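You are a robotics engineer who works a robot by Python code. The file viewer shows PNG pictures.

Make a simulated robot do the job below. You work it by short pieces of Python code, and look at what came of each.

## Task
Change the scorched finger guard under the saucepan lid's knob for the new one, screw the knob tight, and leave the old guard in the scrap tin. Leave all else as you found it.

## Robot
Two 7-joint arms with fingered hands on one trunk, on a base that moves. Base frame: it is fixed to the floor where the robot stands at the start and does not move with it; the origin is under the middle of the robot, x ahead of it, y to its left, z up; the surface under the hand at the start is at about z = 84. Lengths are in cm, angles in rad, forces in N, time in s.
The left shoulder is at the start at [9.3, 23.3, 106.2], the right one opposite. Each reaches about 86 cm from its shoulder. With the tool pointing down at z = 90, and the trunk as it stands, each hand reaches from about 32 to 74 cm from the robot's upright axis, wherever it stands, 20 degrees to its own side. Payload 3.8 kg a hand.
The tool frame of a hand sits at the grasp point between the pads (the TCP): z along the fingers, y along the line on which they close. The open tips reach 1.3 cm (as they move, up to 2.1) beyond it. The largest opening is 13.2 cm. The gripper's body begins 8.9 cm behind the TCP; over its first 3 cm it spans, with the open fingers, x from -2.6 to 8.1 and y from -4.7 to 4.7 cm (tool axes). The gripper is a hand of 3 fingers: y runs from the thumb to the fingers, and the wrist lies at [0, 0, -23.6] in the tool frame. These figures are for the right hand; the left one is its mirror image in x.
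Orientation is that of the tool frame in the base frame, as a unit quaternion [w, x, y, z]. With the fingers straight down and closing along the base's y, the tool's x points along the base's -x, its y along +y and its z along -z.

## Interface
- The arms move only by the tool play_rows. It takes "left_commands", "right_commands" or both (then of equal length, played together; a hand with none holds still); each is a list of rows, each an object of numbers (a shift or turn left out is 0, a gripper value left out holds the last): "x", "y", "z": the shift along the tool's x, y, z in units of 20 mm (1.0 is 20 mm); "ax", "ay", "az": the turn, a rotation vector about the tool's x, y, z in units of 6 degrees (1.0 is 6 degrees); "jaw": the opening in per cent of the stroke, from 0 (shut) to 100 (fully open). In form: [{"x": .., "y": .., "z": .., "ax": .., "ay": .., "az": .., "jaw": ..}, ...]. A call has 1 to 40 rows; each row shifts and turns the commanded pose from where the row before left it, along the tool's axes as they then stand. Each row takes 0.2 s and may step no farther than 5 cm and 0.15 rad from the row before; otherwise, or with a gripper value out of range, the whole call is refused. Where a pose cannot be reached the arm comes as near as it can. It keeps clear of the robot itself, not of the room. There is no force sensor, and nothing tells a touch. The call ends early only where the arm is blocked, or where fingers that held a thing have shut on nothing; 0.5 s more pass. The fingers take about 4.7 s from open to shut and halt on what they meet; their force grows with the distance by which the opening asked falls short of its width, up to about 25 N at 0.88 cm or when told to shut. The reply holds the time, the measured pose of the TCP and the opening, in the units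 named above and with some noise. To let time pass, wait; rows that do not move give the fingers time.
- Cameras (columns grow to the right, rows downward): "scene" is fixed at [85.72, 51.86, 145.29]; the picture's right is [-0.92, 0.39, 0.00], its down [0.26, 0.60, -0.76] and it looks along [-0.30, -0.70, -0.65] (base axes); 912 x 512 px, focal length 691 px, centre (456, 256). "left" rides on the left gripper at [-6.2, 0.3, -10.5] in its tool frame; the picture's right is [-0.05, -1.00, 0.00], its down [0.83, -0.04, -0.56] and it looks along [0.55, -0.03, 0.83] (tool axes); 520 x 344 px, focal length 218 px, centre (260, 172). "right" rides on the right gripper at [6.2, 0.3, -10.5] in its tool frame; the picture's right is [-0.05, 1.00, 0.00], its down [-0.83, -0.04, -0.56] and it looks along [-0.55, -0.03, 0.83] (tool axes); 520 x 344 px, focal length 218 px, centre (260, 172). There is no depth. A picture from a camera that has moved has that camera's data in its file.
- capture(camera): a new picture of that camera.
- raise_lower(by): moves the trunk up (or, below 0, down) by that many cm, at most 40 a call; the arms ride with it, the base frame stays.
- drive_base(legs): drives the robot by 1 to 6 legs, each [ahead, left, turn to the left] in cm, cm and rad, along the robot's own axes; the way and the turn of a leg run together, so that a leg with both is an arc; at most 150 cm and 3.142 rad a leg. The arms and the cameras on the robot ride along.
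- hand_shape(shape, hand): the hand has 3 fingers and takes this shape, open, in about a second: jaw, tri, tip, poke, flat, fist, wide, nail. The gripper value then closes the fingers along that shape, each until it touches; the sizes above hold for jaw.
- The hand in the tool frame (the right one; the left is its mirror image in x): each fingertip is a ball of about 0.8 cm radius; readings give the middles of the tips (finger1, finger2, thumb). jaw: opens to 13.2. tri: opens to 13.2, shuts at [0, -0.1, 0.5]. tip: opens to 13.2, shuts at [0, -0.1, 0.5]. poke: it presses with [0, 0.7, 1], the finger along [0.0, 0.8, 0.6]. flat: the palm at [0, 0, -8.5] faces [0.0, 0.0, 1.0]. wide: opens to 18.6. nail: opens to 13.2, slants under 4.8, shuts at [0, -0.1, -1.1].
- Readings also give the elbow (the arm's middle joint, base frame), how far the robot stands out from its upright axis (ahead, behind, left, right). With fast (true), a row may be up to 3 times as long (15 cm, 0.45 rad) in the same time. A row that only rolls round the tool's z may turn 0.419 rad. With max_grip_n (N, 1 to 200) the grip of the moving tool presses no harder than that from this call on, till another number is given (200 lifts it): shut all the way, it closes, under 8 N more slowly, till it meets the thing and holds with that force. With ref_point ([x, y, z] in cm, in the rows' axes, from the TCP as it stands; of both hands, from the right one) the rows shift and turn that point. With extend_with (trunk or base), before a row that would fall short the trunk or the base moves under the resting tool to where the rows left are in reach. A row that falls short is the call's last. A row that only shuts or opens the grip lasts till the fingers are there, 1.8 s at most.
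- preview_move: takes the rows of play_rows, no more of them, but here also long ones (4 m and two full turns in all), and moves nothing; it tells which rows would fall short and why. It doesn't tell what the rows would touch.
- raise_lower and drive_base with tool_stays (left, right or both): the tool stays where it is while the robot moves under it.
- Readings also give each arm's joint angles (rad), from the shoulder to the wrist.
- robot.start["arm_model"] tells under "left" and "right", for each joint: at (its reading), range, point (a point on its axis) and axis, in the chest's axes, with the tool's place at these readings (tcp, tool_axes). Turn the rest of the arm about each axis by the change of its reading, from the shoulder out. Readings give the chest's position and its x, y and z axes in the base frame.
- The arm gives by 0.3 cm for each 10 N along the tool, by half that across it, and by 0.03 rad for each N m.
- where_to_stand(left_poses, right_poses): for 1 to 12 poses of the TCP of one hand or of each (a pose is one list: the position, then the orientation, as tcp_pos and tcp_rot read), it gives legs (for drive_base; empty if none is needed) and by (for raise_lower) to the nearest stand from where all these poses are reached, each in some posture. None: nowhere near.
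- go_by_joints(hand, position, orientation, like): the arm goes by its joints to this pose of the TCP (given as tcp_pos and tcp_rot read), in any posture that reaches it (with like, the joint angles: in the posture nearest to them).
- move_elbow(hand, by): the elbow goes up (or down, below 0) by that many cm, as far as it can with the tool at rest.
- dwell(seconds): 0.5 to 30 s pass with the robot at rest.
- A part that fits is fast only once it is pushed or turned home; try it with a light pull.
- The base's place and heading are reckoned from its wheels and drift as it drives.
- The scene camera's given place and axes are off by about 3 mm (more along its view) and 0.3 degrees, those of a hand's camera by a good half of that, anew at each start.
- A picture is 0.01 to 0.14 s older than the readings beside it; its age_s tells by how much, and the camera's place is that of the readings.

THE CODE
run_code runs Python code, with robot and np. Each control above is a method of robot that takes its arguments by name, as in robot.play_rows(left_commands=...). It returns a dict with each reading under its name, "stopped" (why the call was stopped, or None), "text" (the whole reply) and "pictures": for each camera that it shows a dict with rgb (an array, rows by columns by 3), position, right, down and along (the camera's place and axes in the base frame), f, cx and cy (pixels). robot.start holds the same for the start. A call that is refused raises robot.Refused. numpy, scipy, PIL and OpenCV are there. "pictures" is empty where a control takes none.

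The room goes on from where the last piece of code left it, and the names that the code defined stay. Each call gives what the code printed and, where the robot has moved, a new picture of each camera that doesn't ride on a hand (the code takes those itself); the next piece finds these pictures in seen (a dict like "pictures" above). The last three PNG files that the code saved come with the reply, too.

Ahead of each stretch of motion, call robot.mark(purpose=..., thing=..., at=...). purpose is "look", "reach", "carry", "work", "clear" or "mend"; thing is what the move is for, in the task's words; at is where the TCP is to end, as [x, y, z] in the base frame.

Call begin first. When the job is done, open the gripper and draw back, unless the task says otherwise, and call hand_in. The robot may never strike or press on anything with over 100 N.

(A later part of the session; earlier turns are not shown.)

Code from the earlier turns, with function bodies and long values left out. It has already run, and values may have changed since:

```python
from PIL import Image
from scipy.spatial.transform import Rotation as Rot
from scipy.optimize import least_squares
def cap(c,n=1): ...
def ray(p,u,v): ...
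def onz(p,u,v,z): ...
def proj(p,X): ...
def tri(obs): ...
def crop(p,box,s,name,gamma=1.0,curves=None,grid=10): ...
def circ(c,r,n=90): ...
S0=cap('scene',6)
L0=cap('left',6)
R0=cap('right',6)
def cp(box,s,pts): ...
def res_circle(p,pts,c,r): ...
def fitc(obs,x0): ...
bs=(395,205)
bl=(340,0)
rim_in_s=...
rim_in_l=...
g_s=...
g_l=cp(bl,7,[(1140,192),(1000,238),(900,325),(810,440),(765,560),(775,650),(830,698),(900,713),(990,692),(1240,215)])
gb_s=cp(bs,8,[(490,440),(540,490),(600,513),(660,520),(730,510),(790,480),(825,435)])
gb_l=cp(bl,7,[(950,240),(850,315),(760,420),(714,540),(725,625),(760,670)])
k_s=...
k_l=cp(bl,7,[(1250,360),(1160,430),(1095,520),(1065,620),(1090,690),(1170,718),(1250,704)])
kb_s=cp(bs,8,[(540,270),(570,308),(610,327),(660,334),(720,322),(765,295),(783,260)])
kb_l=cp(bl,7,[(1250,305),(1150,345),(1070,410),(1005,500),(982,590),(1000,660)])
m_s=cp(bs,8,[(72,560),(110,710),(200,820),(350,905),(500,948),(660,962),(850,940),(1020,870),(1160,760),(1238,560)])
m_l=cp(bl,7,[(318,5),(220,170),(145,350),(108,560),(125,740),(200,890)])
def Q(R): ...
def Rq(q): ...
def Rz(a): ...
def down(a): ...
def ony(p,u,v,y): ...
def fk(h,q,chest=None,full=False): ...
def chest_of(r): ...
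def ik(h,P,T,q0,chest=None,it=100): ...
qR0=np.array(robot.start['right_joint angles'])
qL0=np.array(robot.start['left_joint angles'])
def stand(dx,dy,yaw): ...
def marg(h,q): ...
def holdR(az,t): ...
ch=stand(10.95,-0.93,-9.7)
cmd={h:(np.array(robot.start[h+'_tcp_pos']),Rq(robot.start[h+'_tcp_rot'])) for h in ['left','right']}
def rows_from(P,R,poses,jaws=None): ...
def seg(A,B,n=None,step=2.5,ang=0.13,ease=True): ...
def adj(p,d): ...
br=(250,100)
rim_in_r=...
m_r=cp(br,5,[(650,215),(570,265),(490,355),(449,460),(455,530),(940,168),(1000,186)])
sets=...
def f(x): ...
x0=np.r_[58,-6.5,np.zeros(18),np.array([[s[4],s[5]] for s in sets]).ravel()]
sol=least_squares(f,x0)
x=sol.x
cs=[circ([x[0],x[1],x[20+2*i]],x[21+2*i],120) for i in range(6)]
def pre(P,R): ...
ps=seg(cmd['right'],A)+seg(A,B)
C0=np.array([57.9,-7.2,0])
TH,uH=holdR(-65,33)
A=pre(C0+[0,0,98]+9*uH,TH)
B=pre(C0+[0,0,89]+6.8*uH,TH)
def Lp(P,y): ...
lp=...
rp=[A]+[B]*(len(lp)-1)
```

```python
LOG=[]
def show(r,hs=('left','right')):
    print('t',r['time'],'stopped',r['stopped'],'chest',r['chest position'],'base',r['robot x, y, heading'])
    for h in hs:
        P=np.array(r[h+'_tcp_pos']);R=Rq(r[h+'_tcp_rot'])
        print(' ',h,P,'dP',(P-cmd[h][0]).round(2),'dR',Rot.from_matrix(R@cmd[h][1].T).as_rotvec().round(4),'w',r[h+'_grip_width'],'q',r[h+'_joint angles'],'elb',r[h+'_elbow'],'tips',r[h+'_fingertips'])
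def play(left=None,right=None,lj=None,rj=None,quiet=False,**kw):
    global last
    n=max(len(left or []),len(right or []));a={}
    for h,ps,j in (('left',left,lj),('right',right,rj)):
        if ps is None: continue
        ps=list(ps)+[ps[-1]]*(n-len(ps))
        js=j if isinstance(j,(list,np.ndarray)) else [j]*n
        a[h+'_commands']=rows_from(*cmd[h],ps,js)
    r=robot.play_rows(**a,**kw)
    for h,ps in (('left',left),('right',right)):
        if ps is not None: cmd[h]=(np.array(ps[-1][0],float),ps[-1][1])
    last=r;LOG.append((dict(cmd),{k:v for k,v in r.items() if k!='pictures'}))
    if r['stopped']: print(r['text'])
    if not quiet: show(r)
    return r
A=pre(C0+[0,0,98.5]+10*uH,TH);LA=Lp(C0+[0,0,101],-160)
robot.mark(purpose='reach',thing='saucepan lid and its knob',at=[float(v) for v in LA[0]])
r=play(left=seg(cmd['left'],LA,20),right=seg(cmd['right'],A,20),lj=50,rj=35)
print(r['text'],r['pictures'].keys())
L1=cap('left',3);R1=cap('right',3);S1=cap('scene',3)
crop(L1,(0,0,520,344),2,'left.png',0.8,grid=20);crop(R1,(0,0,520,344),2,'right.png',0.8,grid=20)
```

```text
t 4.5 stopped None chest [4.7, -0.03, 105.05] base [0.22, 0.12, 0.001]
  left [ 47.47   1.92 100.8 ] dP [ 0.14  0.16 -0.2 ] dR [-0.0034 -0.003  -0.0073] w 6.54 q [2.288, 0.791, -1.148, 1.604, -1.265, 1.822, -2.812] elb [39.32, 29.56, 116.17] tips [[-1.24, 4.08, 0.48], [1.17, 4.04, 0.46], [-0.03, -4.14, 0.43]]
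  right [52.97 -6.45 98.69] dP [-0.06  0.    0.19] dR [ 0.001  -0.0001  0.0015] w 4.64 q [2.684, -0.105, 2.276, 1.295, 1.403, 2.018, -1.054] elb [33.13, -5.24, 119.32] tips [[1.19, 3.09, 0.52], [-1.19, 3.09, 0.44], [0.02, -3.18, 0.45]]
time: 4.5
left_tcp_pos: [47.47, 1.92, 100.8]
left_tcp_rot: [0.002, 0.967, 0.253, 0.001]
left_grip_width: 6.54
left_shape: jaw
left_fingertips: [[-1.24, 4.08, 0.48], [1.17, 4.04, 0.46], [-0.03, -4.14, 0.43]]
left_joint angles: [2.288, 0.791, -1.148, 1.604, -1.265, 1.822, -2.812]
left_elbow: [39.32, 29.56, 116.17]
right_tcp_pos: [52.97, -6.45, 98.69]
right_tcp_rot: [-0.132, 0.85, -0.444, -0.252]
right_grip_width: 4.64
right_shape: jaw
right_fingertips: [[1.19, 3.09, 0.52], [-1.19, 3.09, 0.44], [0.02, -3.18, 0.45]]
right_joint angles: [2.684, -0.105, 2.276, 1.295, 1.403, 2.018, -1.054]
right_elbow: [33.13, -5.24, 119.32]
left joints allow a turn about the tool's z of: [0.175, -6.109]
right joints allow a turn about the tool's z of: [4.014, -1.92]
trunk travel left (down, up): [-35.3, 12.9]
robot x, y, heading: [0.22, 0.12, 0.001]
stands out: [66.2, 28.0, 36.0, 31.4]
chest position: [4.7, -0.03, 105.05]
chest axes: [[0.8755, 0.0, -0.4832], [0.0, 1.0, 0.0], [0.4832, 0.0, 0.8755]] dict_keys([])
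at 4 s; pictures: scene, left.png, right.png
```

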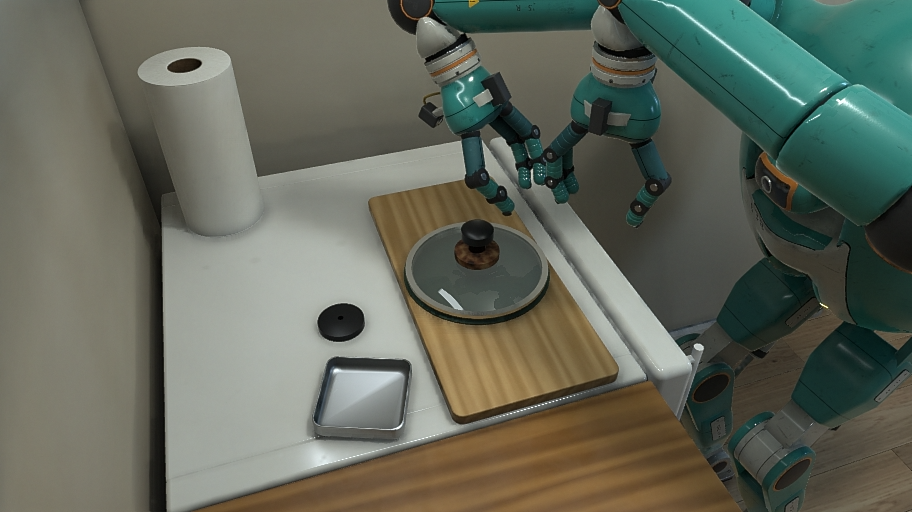

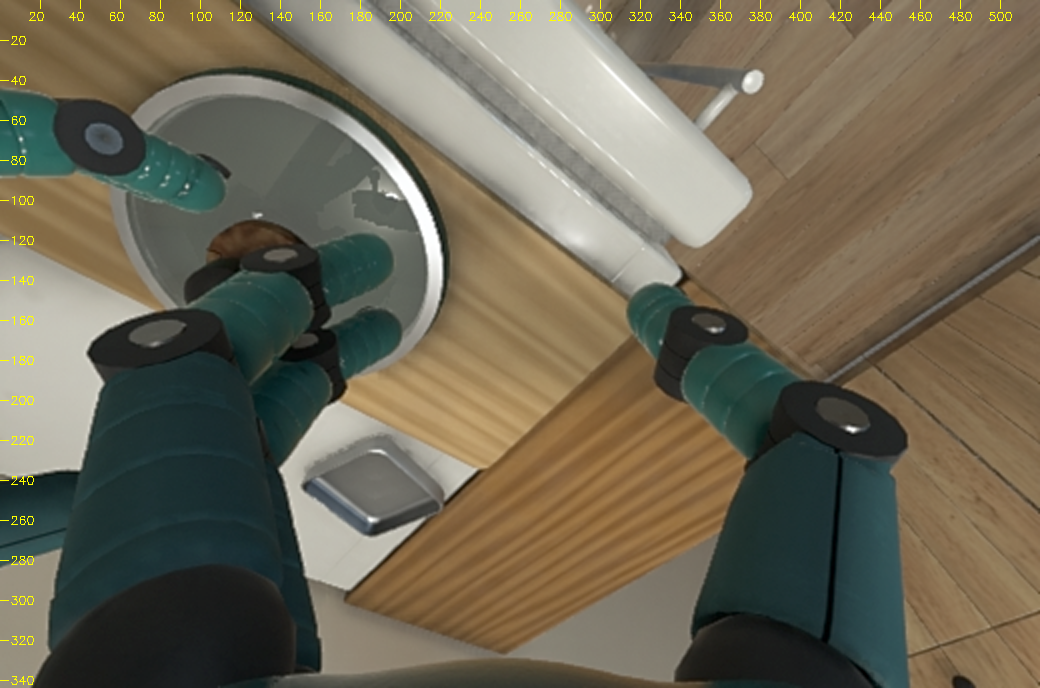

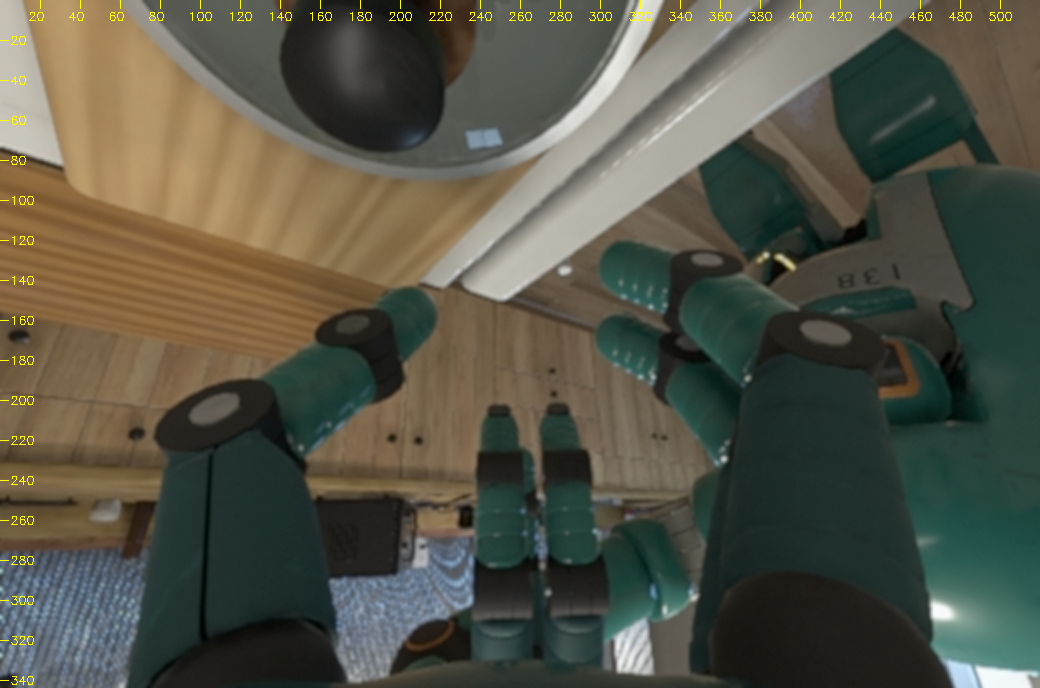

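```python
CAMT={'left':np.array([-6.2,0.3,-10.5]),'right':np.array([6.2,0.3,-10.5])}
def cmpfk(r,pics):
    for h,p in pics.items():
        P,T=fk(h,r[h+'_joint angles'],chest_of(r));Rr=Rq(r[h+'_tcp_rot']);Pr=np.array(r[h+'_tcp_pos'])
        Cm=np.stack([p['right'],p['down'],p['along']],1)
        print(h,'fk-read',(P-Pr).round(2),Rot.from_matrix(T@Rr.T).as_rotvec().round(4),'cam in read',(Rr.T@(p['position']-Pr)).round(2),(Rr.T@Cm)[:,[0,2]].T.round(4).tolist(),'cam in fk',(T.T@(p['position']-P)).round(2),(T.T@Cm)[:,[0,2]].T.round(4).tolist())
cmpfk(robot.start,{'left':L0,'right':R0});cmpfk(r,{'left':L1,'right':R1});r1=r
robot.mark(purpose='reach',thing='saucepan lid and its knob',at=[57.9,-7.2,101.0])
r=robot.drive_base(legs=[[11,0,-0.17]]);r2=r
print(r['text'])
L2=cap('left',4);R2=cap('right',4);S2=cap('scene',4)
cmpfk(r,{'left':L2,'right':R2})
crop(L2,(0,0,520,344),2,'left.png',0.8,grid=20);crop(R2,(0,0,520,344),2,'right.png',0.8,grid=20)
```

```text
left fk-read [ 0.23  0.09 -0.15] [-0.0001  0.0012  0.0008] cam in read [ -6.35   0.35 -10.31] [[-0.0505, -0.9987, -0.001], [0.5555, -0.0288, 0.831]] cam in fk [ -6.1    0.25 -10.47] [[-0.0496, -0.9987, -0.0009], [0.5544, -0.0283, 0.8317]]
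right fk-read [ 0.05 -0.07  0.02] [ 0.0003  0.0012 -0.0024] cam in read [  6.16   0.35 -10.64] [[-0.0536, 0.9986, -0.0016], [-0.5555, -0.0285, 0.831]] cam in fk [  6.22   0.41 -10.61] [[-0.0512, 0.9987, -0.0014], [-0.5566, -0.0274, 0.8303]]
left fk-read [ 0.07 -0.09  0.05] [ 0.0014 -0.0002  0.0008] cam in read [ -6.15   0.36 -10.6 ] [[-0.054, -0.9986, -0.0025], [0.5546, -0.0321, 0.8315]] cam in fk [ -6.16   0.23 -10.56] [[-0.0531, -0.9986, -0.0014], [0.5539, -0.0307, 0.832]]
right fk-read [ 0.14 -0.12 -0.2 ] [-0.0012  0.001  -0.0009] cam in read [  6.34   0.41 -10.61] [[-0.0524, 0.9986, 0.0003], [-0.5541, -0.0293, 0.8319]] cam in fk [  6.09   0.46 -10.68] [[-0.0508, 0.9987, 0.001], [-0.5545, -0.029, 0.8317]]
time: 11.2
left_tcp_pos: [56.62, -5.63, 100.97]
left_tcp_rot: [0.001, 0.983, 0.186, 0.0]
left_grip_width: 6.57
left_shape: jaw
left_fingertips: [[-1.24, 4.08, 0.48], [1.17, 4.04, 0.46], [-0.03, -4.14, 0.43]]
left_joint angles: [2.288, 0.791, -1.148, 1.604, -1.265, 1.822, -2.808]
left_elbow: [52.61, 22.73, 116.06]
right_tcp_pos: [61.01, -14.75, 98.36]
right_tcp_rot: [-0.149, 0.816, -0.503, -0.242]
right_grip_width: 4.64
right_shape: jaw
right_fingertips: [[1.19, 3.09, 0.52], [-1.19, 3.09, 0.44], [0.02, -3.18, 0.45]]
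right_joint angles: [2.684, -0.105, 2.278, 1.299, 1.405, 2.016, -1.056]
right_elbow: [40.85, -10.56, 119.05]
trunk travel left (down, up): [-35.2, 13.0]
robot x, y, heading: [9.19, -0.84, -0.14]
stands out: [66.3, 28.0, 36.0, 31.4]
chest position: [14.02, -1.55, 105.05]
chest axes: [[0.8661, -0.1236, -0.4843], [0.1413, 0.99, 0.0001], [0.4794, -0.0685, 0.8749]]
stopped in leg 1: the robot was blocked; the commanded pose is now the measured one
left fk-read [ 0.06 -0.13 -0.17] [-0.0001 -0.0012  0.0008] cam in read [ -6.1    0.3  -10.24] [[-0.0519, -0.9986, 0.0003], [0.5552, -0.0287, 0.8313]] cam in fk [ -6.1    0.16 -10.42] [[-0.0511, -0.9987, -0.0003], [0.5542, -0.0287, 0.832]]
right fk-read [-0.   -0.11 -0.01] [ 0.0031  0.0005 -0.0027] cam in read [  6.14   0.44 -10.58] [[-0.0523, 0.9987, 0.0021], [-0.5567, -0.031, 0.8301]] cam in fk [  6.03   0.36 -10.55] [[-0.0505, 0.9988, -0.0], [-0.5542, -0.0281, 0.8319]]
at 11 s; pictures: scene, left.png, right.png
```

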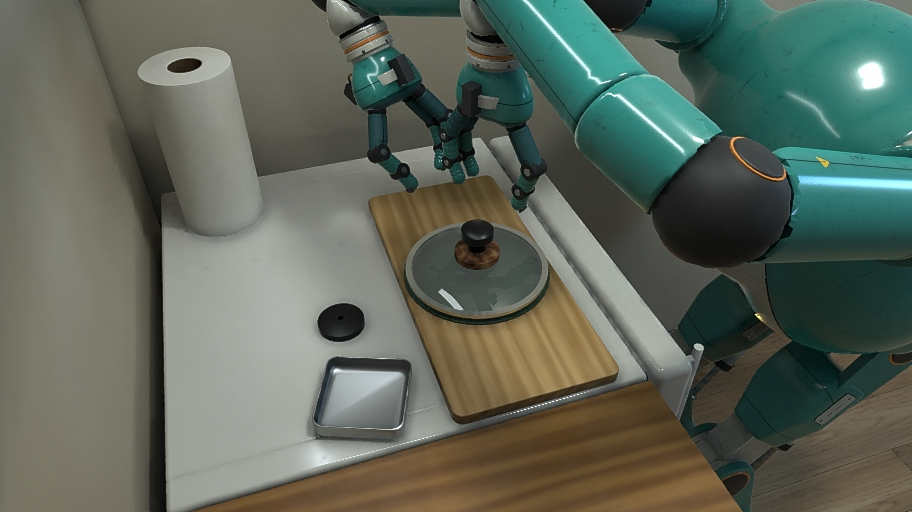

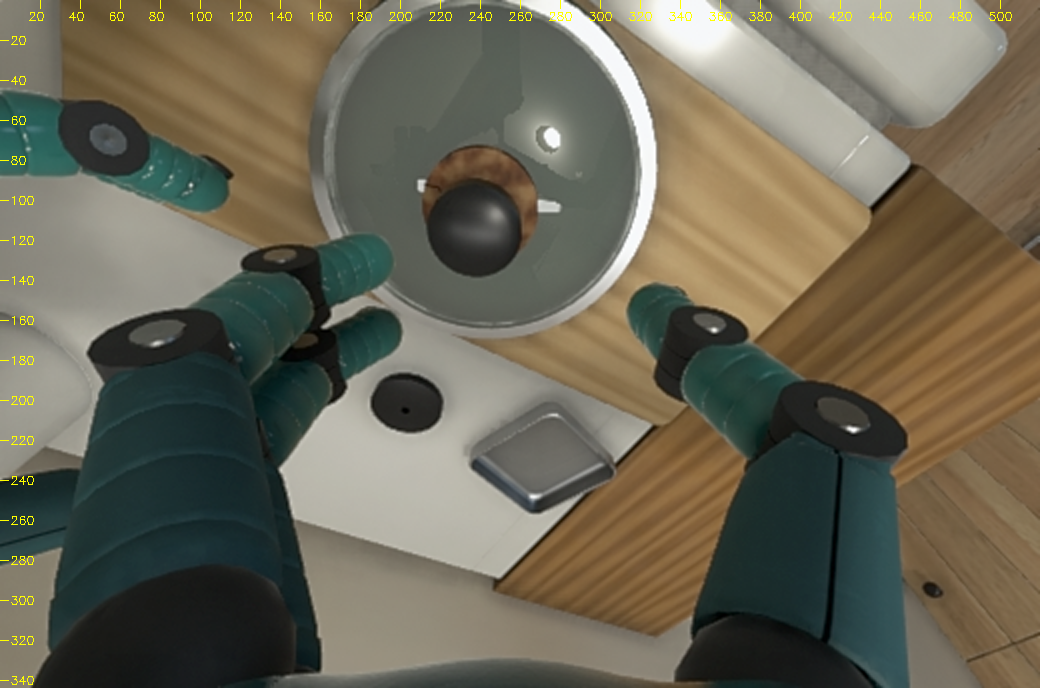

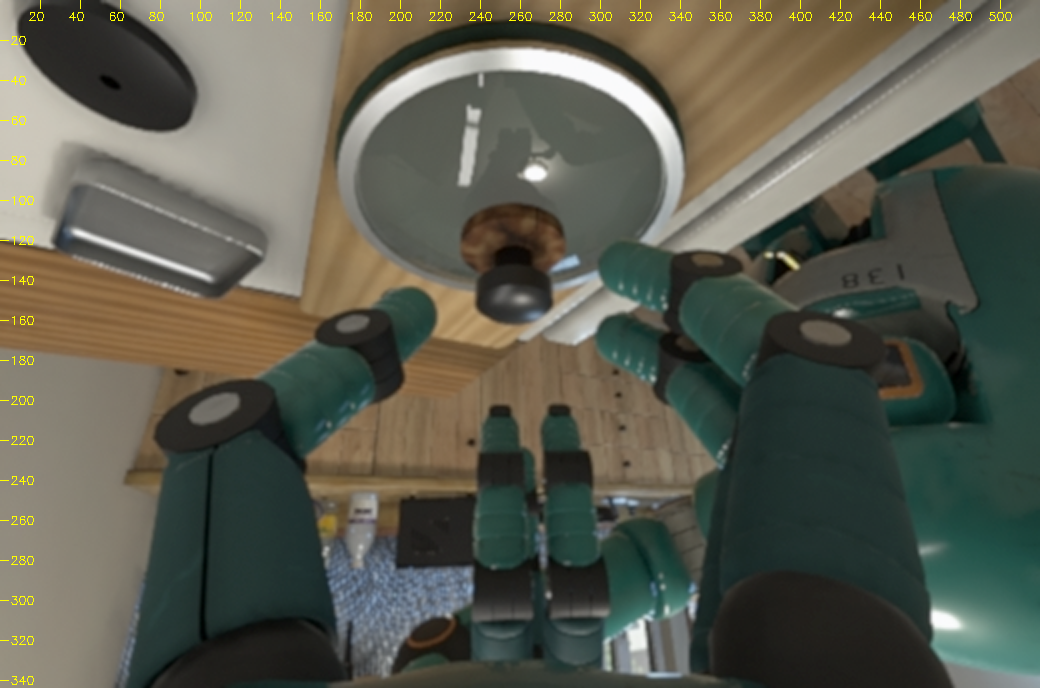

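```python
CH=chest_of(r2)
for h in ['left','right']:
    P,T=fk(h,r2[h+'_joint angles']);cmd[h]=((P+np.array(r2[h+'_tcp_pos']))/2,Rot.from_matrix([T,Rq(r2[h+'_tcp_rot'])]).mean().as_matrix())
Lp=lambda P,y:(np.array(P,float),down(y))
B=(C0+[0,0,89]+6.8*uH,TH)
lp=[Lp(C0+[0,0,92.3],-160)]+[Lp(C0+[0,0,92.3],y) for y in (-100,-65,0,80,160)]+[Lp(C0+[0,0,97],150),Lp([59,7,96],60),Lp([59,7,88],40),Lp(C0+[0,0,96],25),Lp(C0+[0,0,90],25),Lp(C0+[0,0,95],25),Lp([76.3,5,93],18),Lp([76.3,5,85.4],18),Lp([75.4,-8,90],20),Lp([75.4,-8,85.],20),Lp([75.4,-8,92],20),Lp([77,-8.5,85],20),Lp([78,-9,85],20)]
print(robot.preview_move(left_commands=rows_from(*cmd['left'],lp),right_commands=rows_from(*cmd['right'],[B]*len(lp)))['text'])
crop(L2,(145,0,340,225),5,'left.png',0.7);crop(R2,(160,0,350,170),6,'right.png',0.7)
d=np.abs(S2['rgb'].astype(int)-S0['rgb'].astype(int)).clip(0,60)*4
Image.fromarray(d.astype(np.uint8)).save('s.png')
```

```text
left hand would fall short: row 19 (row 19: the arm is stretched; short by 1.4 cm and 0.0 rad; no clear posture reaches the last pose from here; it does with the base 10.0 cm ahead and 0.0 to the left; it does with the tool turned by [-0.105, -0.244, 0.0] rad about the base axes; with extend_with the robot looks for a place from which the rows are in reach)
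left fingertips at the last pose, as now bent (base frame): [[77.6, -4.7, 84.5], [75.4, -5.5, 84.5], [79.3, -12.9, 84.6]]
right fingertips at the last pose, as now bent (base frame): [[58.1, -15.3, 88.1], [57.3, -13.5, 89.4], [63.4, -11.8, 88.8]]
at 11 s; pictures: scene, left.png, right.png, s.png
```

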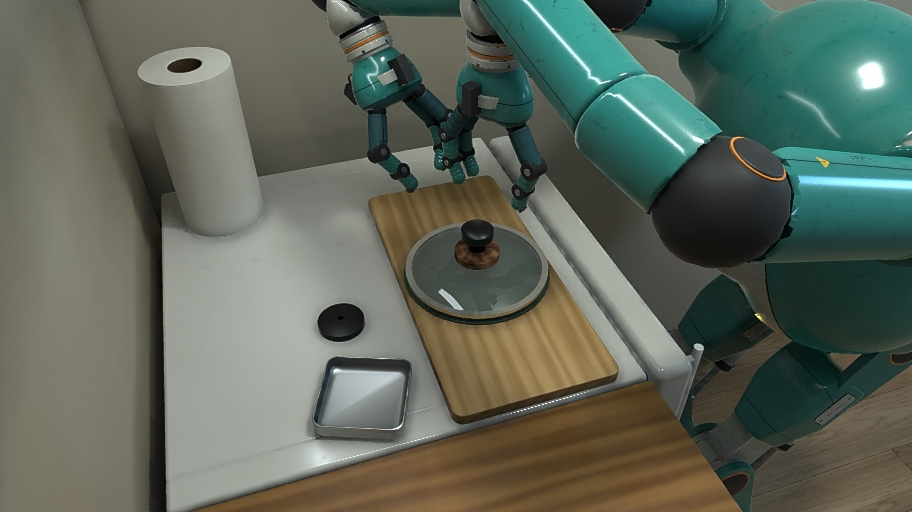

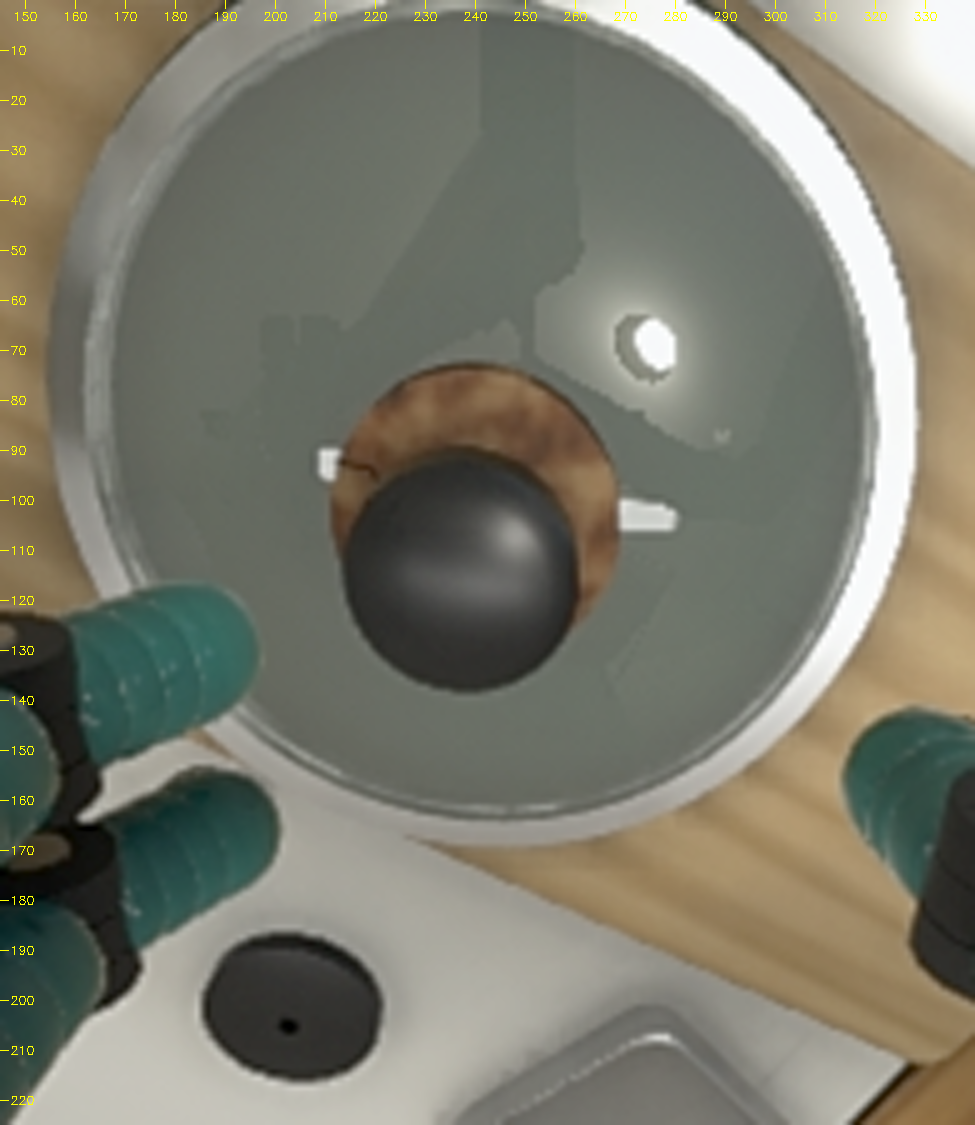

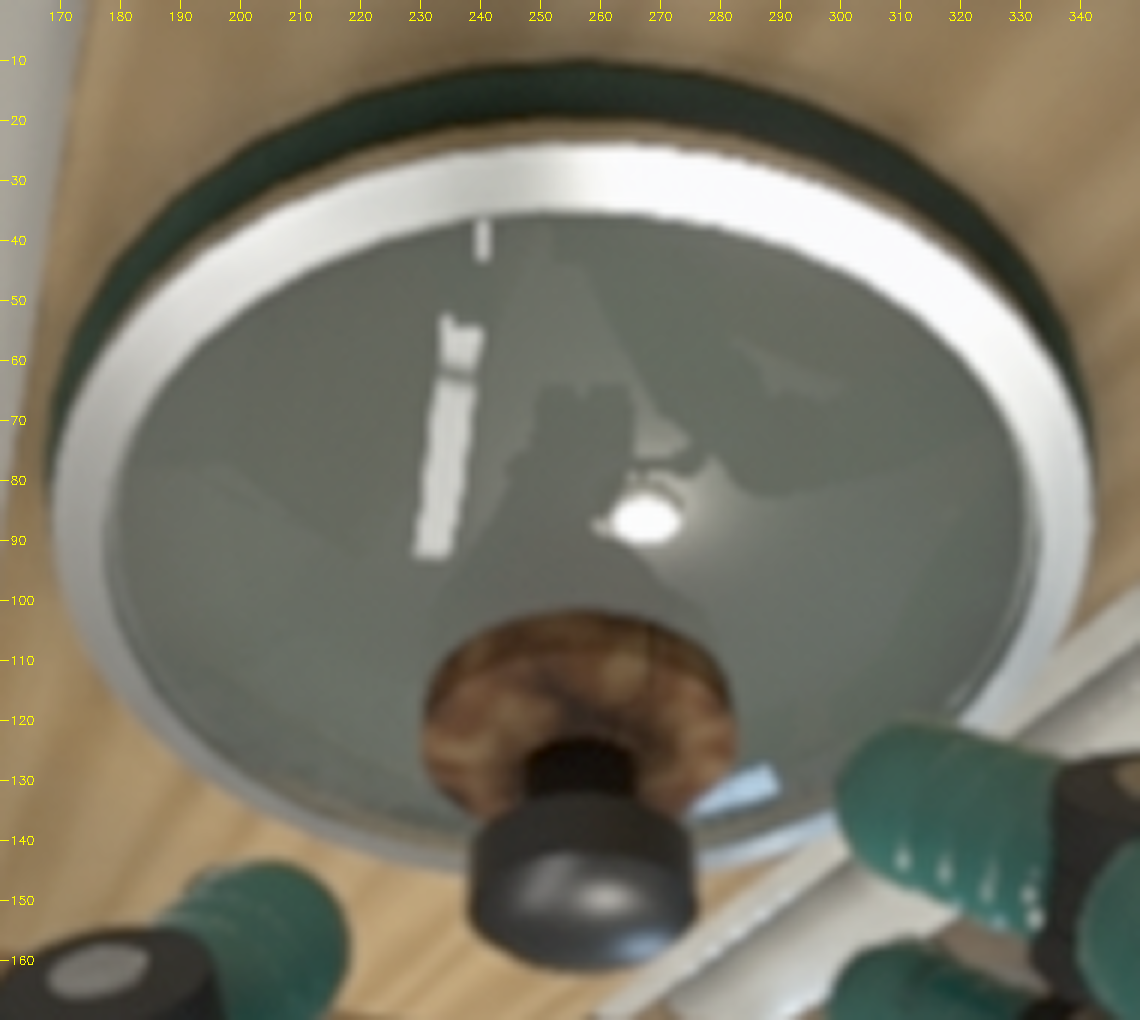

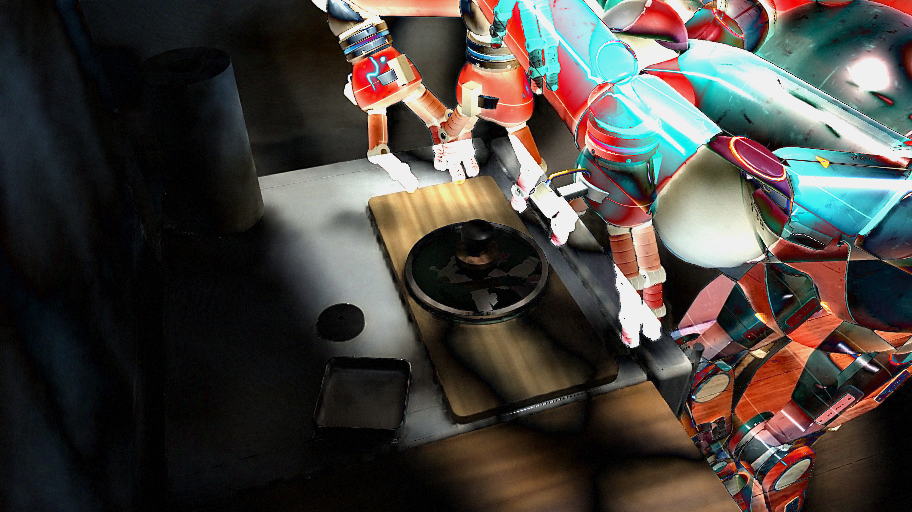

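```python
from scipy.ndimage import map_coordinates,gaussian_filter
def snap(p,pts,c,r,w=1.5):
    img=p['rgb'].astype(float);C=proj(p,circ(c,r,720));out=[]
    for q in pts:
        q=np.array(q);i=np.linalg.norm(C-q,axis=1).argmin();t=C[(i+1)%720]-C[i-1];t/=np.linalg.norm(t);n=np.array([t[1],-t[0]])
        s=np.arange(-w-.5,w+.51,0.1);g=0
        for k in range(3):
            v=0
            for o in (-1,0,1):
                xy=q+s[:,None]*n+o*t;v=v+map_coordinates(img[...,k],[xy[:,1]-.5,xy[:,0]-.5],order=1,mode='nearest')
            g=g+(v[10:]-v[:-10])**2
        ss=s[5:-5];wt=np.clip(g-0.6*g.max(),0,None);out.append(q+n*(ss@wt/wt.sum()))
    return out
b2=(145,0);b3=(160,0)
O={'rim':[(S0,rim_in_s[8:]),(L0,rim_in_l[:6]),(R2,cp(b3,6,[(140,410),(220,320),(340,252),(460,220),(580,211),(720,226),(850,275),(960,350),(1020,440)]))],
 'rout':[(L2,cp(b2,5,[(48,380),(62,500),(90,580),(420,836),(520,845),(640,822),(760,750),(850,645),(900,530),(916,400),(893,250),(830,120),(750,35),(70,230),(130,110)])),(R2,cp(b3,6,[(53,520),(85,395),(190,270),(380,170),(580,143),(780,172),(950,260),(1060,390),(1092,520),(1065,630),(85,650),(160,750),(300,835)])),(S0,cp(bs,8,[(200,270),(350,185),(500,143),(850,150),(1000,205),(1130,305)]))],
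 'gtop':[(S0,g_s),(L0,g_l),(L2,cp(b2,5,[(331,500),(345,440),(380,395),(598,430),(620,520),(610,575),(590,610)])),(R2,cp(b3,6,[(422,740),(435,785),(460,813),(738,735),(735,710)]))],
 'gbot':[(S0,gb_s),(L0,gb_l),(R2,cp(b3,6,[(450,662),(500,625),(580,608),(660,625),(710,662)]))],
 'ktop':[(S0,k_s),(L0,k_l),(L2,cp(b2,5,[(342,580),(360,635),(405,677),(465,692),(525,675),(565,635),(580,580)])),(R2,cp(b3,6,[(467,900),(485,937),(680,938),(697,900)]))],
 'kbot':[(S0,kb_s),(L0,kb_l),(L2,cp(b2,5,[(400,464),(430,450),(465,446),(500,453),(530,470)])),(R2,cp(b3,6,[(490,820),(520,802),(580,791),(645,802),(675,822)]))],
 'neck':[(S0,cp(bs,8,[(597,362),(620,378),(655,385),(690,378),(715,362)])),(L0,cp(bl,7,[(945,545),(942,500),(975,440),(1030,395),(1075,378)])),(R2,cp(b3,6,[(532,755),(552,740),(580,735),(610,740),(630,756)]))],
 'mat':[(S0,m_s),(L0,m_l),(R2,cp(b3,6,[(75,340),(170,205),(350,97),(580,59),(800,97),(980,210),(1070,340)]))]}
G={'rim':[87.6,8.2],'rout':[87.3,9.1],'gtop':[90.16,2.78],'gbot':[89.3,2.78],'ktop':[93.3,1.98],'kbot':[92.2,1.95],'neck':[90.4,1.0],'mat':[86.4,9.28]}
O={k:[(p,snap(p,pts,[57.9,-7.2,G[k][0]],G[k][1])) for p,pts in v] for k,v in O.items()}
cams=[S0,L0,R0,L2,R2];ci={id(p):i for i,p in enumerate(cams)};names=list(G)
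PT={'hole':([75.3,-8,85],[(S0,340.4,317.7),(L2,145+288/5,1026/5),(R2,55.2,41.2)]),'handle':([36,11,81],[(S0,698.75,347),(L0,256.2,193.4)])}
def camadj(x,p):
    i=ci[id(p)];d=x[2+6*i:8+6*i].copy()
    if i<3: # pictures before the drive: odometry offset
        o=x[32:35];d[:2]+=o[:2]+o[2]*np.array([-(p['position'][1]+7),p['position'][0]-58]);d[5]+=o[2]
    return adj(p,d)
def f(x):
    out=[]
    for i,k in enumerate(names):
        for p,pts in O[k]: out.append(res_circle(camadj(x,p),pts,[x[0],x[1],x[35+2*i]],x[36+2*i])/0.5)
    for j,k in enumerate(PT):
        for p,u,v in PT[k][1]: out.append((proj(camadj(x,p),x[51+3*j:54+3*j])-[u,v])/0.4)
    for i in range(5): out+=[x[2+6*i:5+6*i]/(0.35 if i==0 else 0.18),x[5+6*i:8+6*i]/(0.005 if i==0 else 0.003)]
    out.append(x[32:35]/[0.5,0.7,0.01])
    return np.concatenate(out)
x0=np.r_[57.9,-7.2,np.zeros(33),np.array([G[k] for k in names]).ravel(),PT['hole'][0],PT['handle'][0]]
sol=least_squares(f,x0,loss='soft_l1');x=sol.x;XB=x.copy()
G={k:x[35+2*i:37+2*i].round(2).tolist() for i,k in enumerate(names)}
print(x[:2].round(2),G,np.sqrt(np.mean(sol.fun**2)));print(x[2:32].reshape(5,6).round(3),x[32:35].round(3),x[51:].round(2))
cs=[circ([x[0],x[1],G[k][0]],G[k][1],120) for k in names]
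crop(camadj(x,L2),(145,0,340,225),5,'left.png',0.7,cs+[circ(x[51:54]-[0,0,.25],2.78)]);crop(camadj(x,R2),(160,0,350,170),6,'right.png',0.7,cs)
SA=camadj(x,S0)
crop(SA,(305,295,375,350),14,'s.png',0.55,[circ(x[51:54]-[0,0,.25],2.78),circ(x[51:54]-[0,0,1.1],2.78),circ(x[51:54],.33,20)])
```

```text
[57.62 -7.22] {'rim': [87.8, 8.12], 'rout': [87.85, 8.96], 'gtop': [90.39, 2.78], 'gbot': [89.52, 2.77], 'ktop': [93.55, 1.98], 'kbot': [92.44, 1.95], 'neck': [90.75, 1.1], 'mat': [86.61, 9.19]} 0.5395861032784858
[[ 0.055  0.022 -0.084 -0.001 -0.005  0.001]
 [-0.056 -0.016  0.025 -0.     0.001  0.   ]
 [ 0.    -0.    -0.    -0.    -0.    -0.   ]
 [ 0.098  0.091  0.02  -0.001  0.001  0.001]
 [-0.049 -0.077 -0.024  0.001  0.    -0.001]] [-0.376 -0.161  0.003] [75.58 -6.66 86.26 35.97 10.93 81.66]
at 11 s; pictures: left.png, right.png, s.png
```

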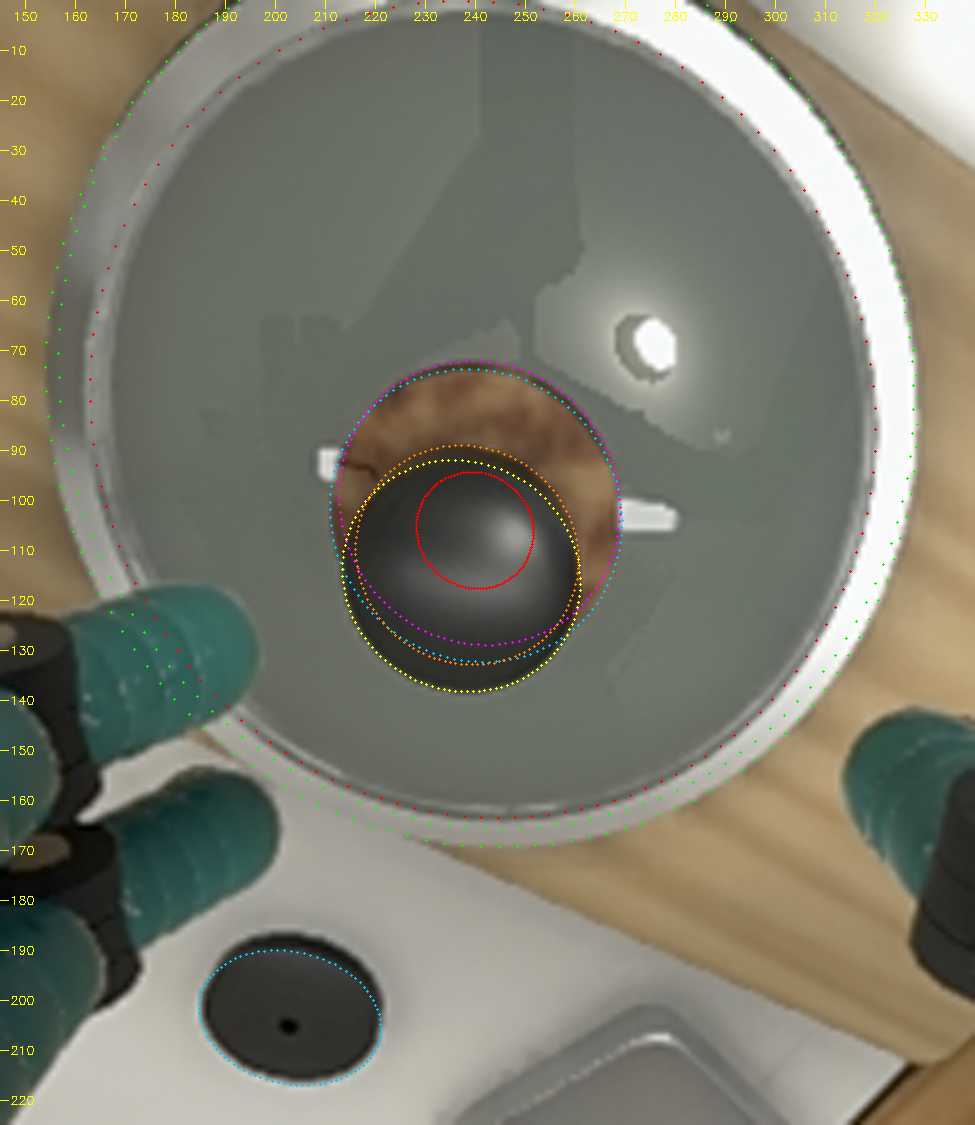

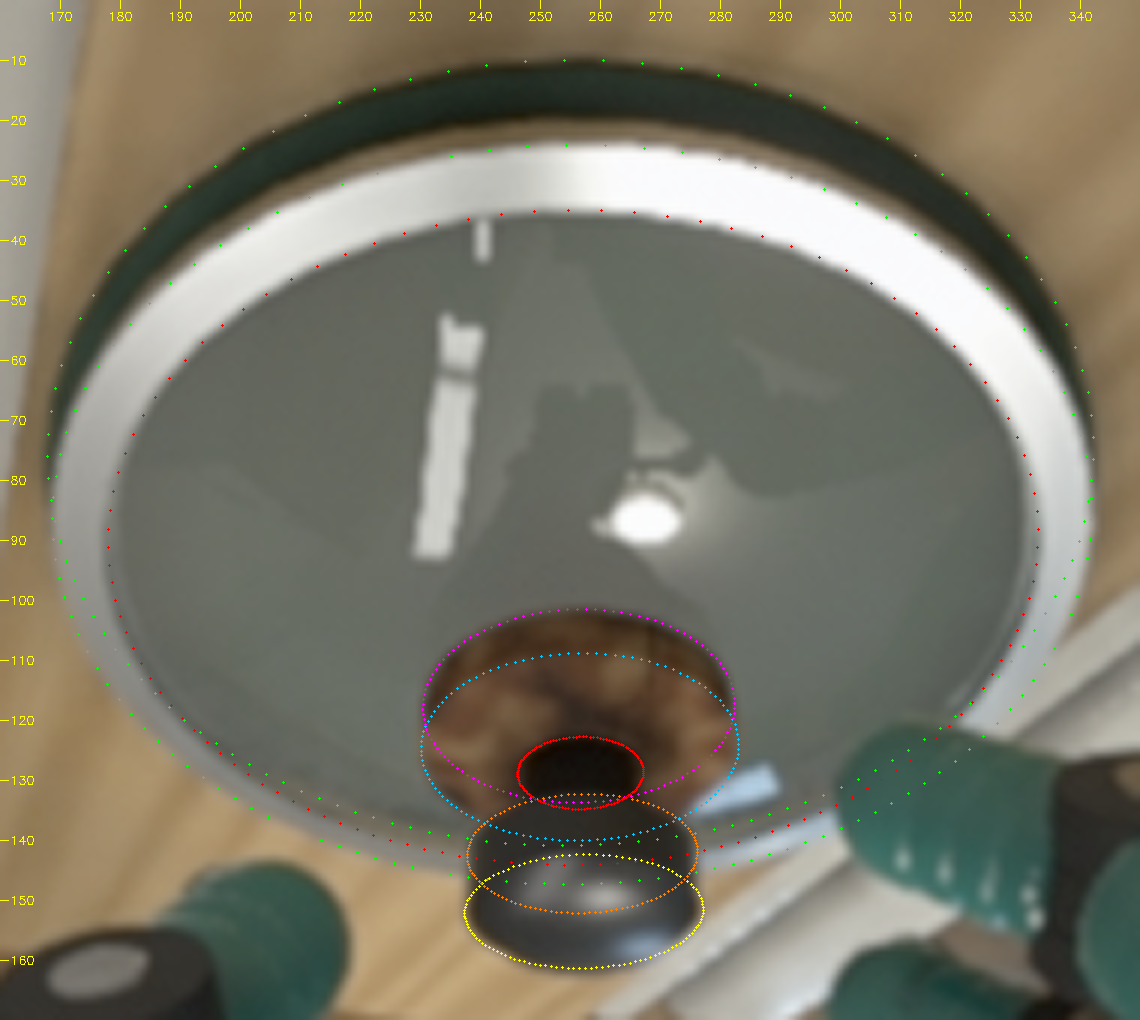

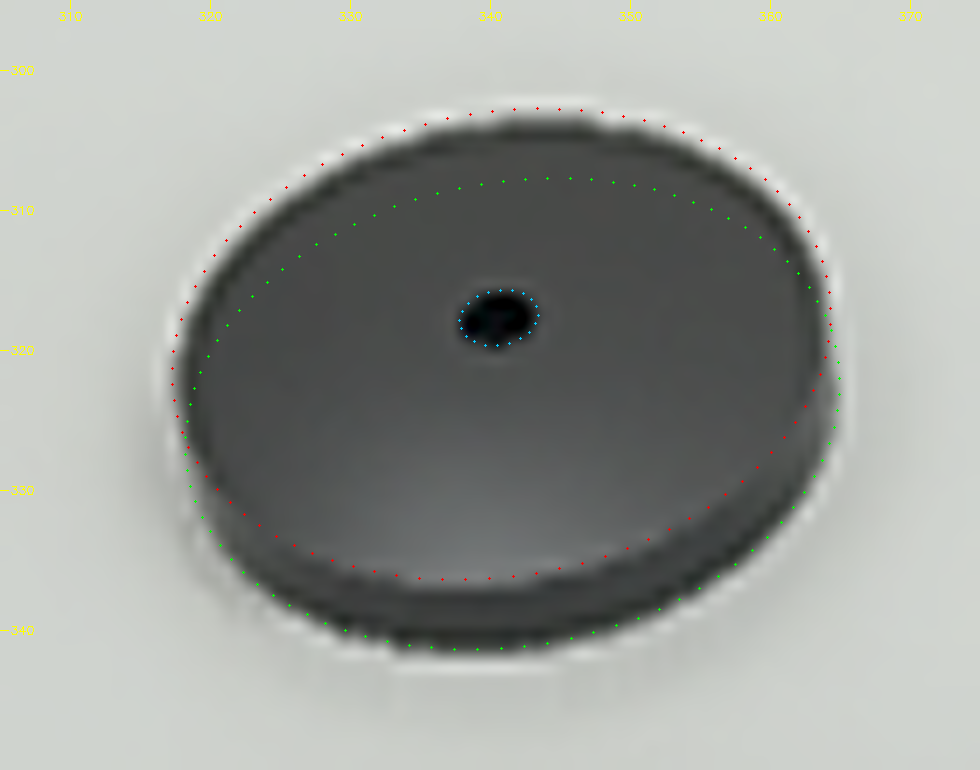

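```python
C0=np.array([57.62,-7.22,0])
T0,uH=holdR(-65,31)
f1=np.array([1.19,3.09,0.5]);th=np.array([0.02,-3.18,0.45]);dv=f1-th
TH=T0@Rz(np.degrees(np.arctan2(dv[0],dv[1])))
mid=(f1+th)/2
PH=C0+7.82*uH+[0.03,0.04,87.83+0.8]-TH@mid
print(PH,[(np.linalg.norm((PH+TH@t-C0)[:2]).round(2),(PH+TH@t)[2].round(2)) for t in (f1,th)])
rp=seg(cmd['right'],(PH+[0,0,1.0],TH),7)+seg((PH+[0,0,1.0],TH),(PH+[0,0,-0.25],TH),4)
KO=np.array([0,0.1,0])   # knob axis in the tool frame
def onaxis(C,z,yaw,off):
    T=down(yaw);return (np.array([C[0],C[1],z])-T@off,T)
a=onaxis(C0+[-.05,-.05,0],96,-165,KO);b=onaxis(C0+[-.05,-.05,0],93.45,-165,KO)
lp=seg(cmd['left'],a,7)+seg(a,b,4)
print(robot.preview_move(left_commands=rows_from(*cmd['left'],lp),right_commands=rows_from(*cmd['right'],rp))['text'])
robot.mark(purpose='reach',thing="saucepan lid's knob",at=[float(v) for v in b[0]])
r=play(left=lp,right=rp,lj=40);r3=r
L3=cap('left',4);R3=cap('right',4);S3=cap('scene',4)
cmpfk(r,{'left':L3,'right':R3})
cs=[circ([C0[0],C0[1],G[k][0]],G[k][1],120) for k in ['ktop','kbot','gtop','rout']]
crop(L3,(130,30,390,240),5,'left.png',0.7,cs);crop(R3,(100,70,420,300),4,'right.png',0.7,cs)
```

```text
[ 60.90031943 -13.9924059   89.34771663] [(np.float64(8.39), np.float64(88.61)), (np.float64(8.45), np.float64(88.65))]
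every row is in reach
left fingertips at the last pose, as now bent (base frame): [[57.3, -11.4, 92.9], [59.7, -10.8, 92.9], [56.4, -3.1, 93.0]]
right fingertips at the last pose, as now bent (base frame): [[57.9, -15.6, 88.5], [57.4, -13.6, 89.7], [63.7, -12.9, 88.6]]
t 13.9 stopped None chest [13.81, -1.55, 105.15] base [9.17, -0.83, -0.14]
  left [57.45 -7.1  93.31] dP [-0.09  0.07 -0.14] dR [ 0.0003 -0.002   0.0011] w 5.27 q [2.162, 0.744, -1.196, 1.641, -1.388, 1.723, -2.906] elb [53.7, 22.22, 111.9] tips [[-1.26, 3.47, 0.52], [1.22, 3.31, 0.52], [-0.05, -3.45, 0.31]]
  right [ 60.76 -13.91  89.61] dP [-0.14  0.08  0.51] dR [ 0.002  -0.0034  0.0001] w 4.69 q [2.578, -0.211, 2.299, 1.41, 1.494, 1.869, -0.939] elb [41.6, -8.29, 114.44] tips [[1.19, 3.09, 0.52], [-1.19, 3.09, 0.44], [0.02, -3.18, 0.45]]
left fk-read [-0.12 -0.08  0.01] [0.0024 0.0007 0.0013] cam in read [ -6.19   0.33 -10.53] [[-0.0529, -0.9985, -0.0007], [0.5533, -0.0298, 0.8325]] cam in fk [ -6.05   0.25 -10.52] [[-0.0515, -0.9986, 0.0019], [0.5534, -0.027, 0.8326]]
right fk-read [ 0.07 -0.26  0.01] [ 0.0007 -0.0003  0.0006] cam in read [  6.37   0.34 -10.61] [[-0.0525, 0.9986, -0.0017], [-0.5545, -0.0278, 0.8317]] cam in fk [  6.13   0.34 -10.46] [[-0.0533, 0.9985, -0.0017], [-0.554, -0.0282, 0.832]]
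at 14 s; pictures: scene, left.png, right.png
```

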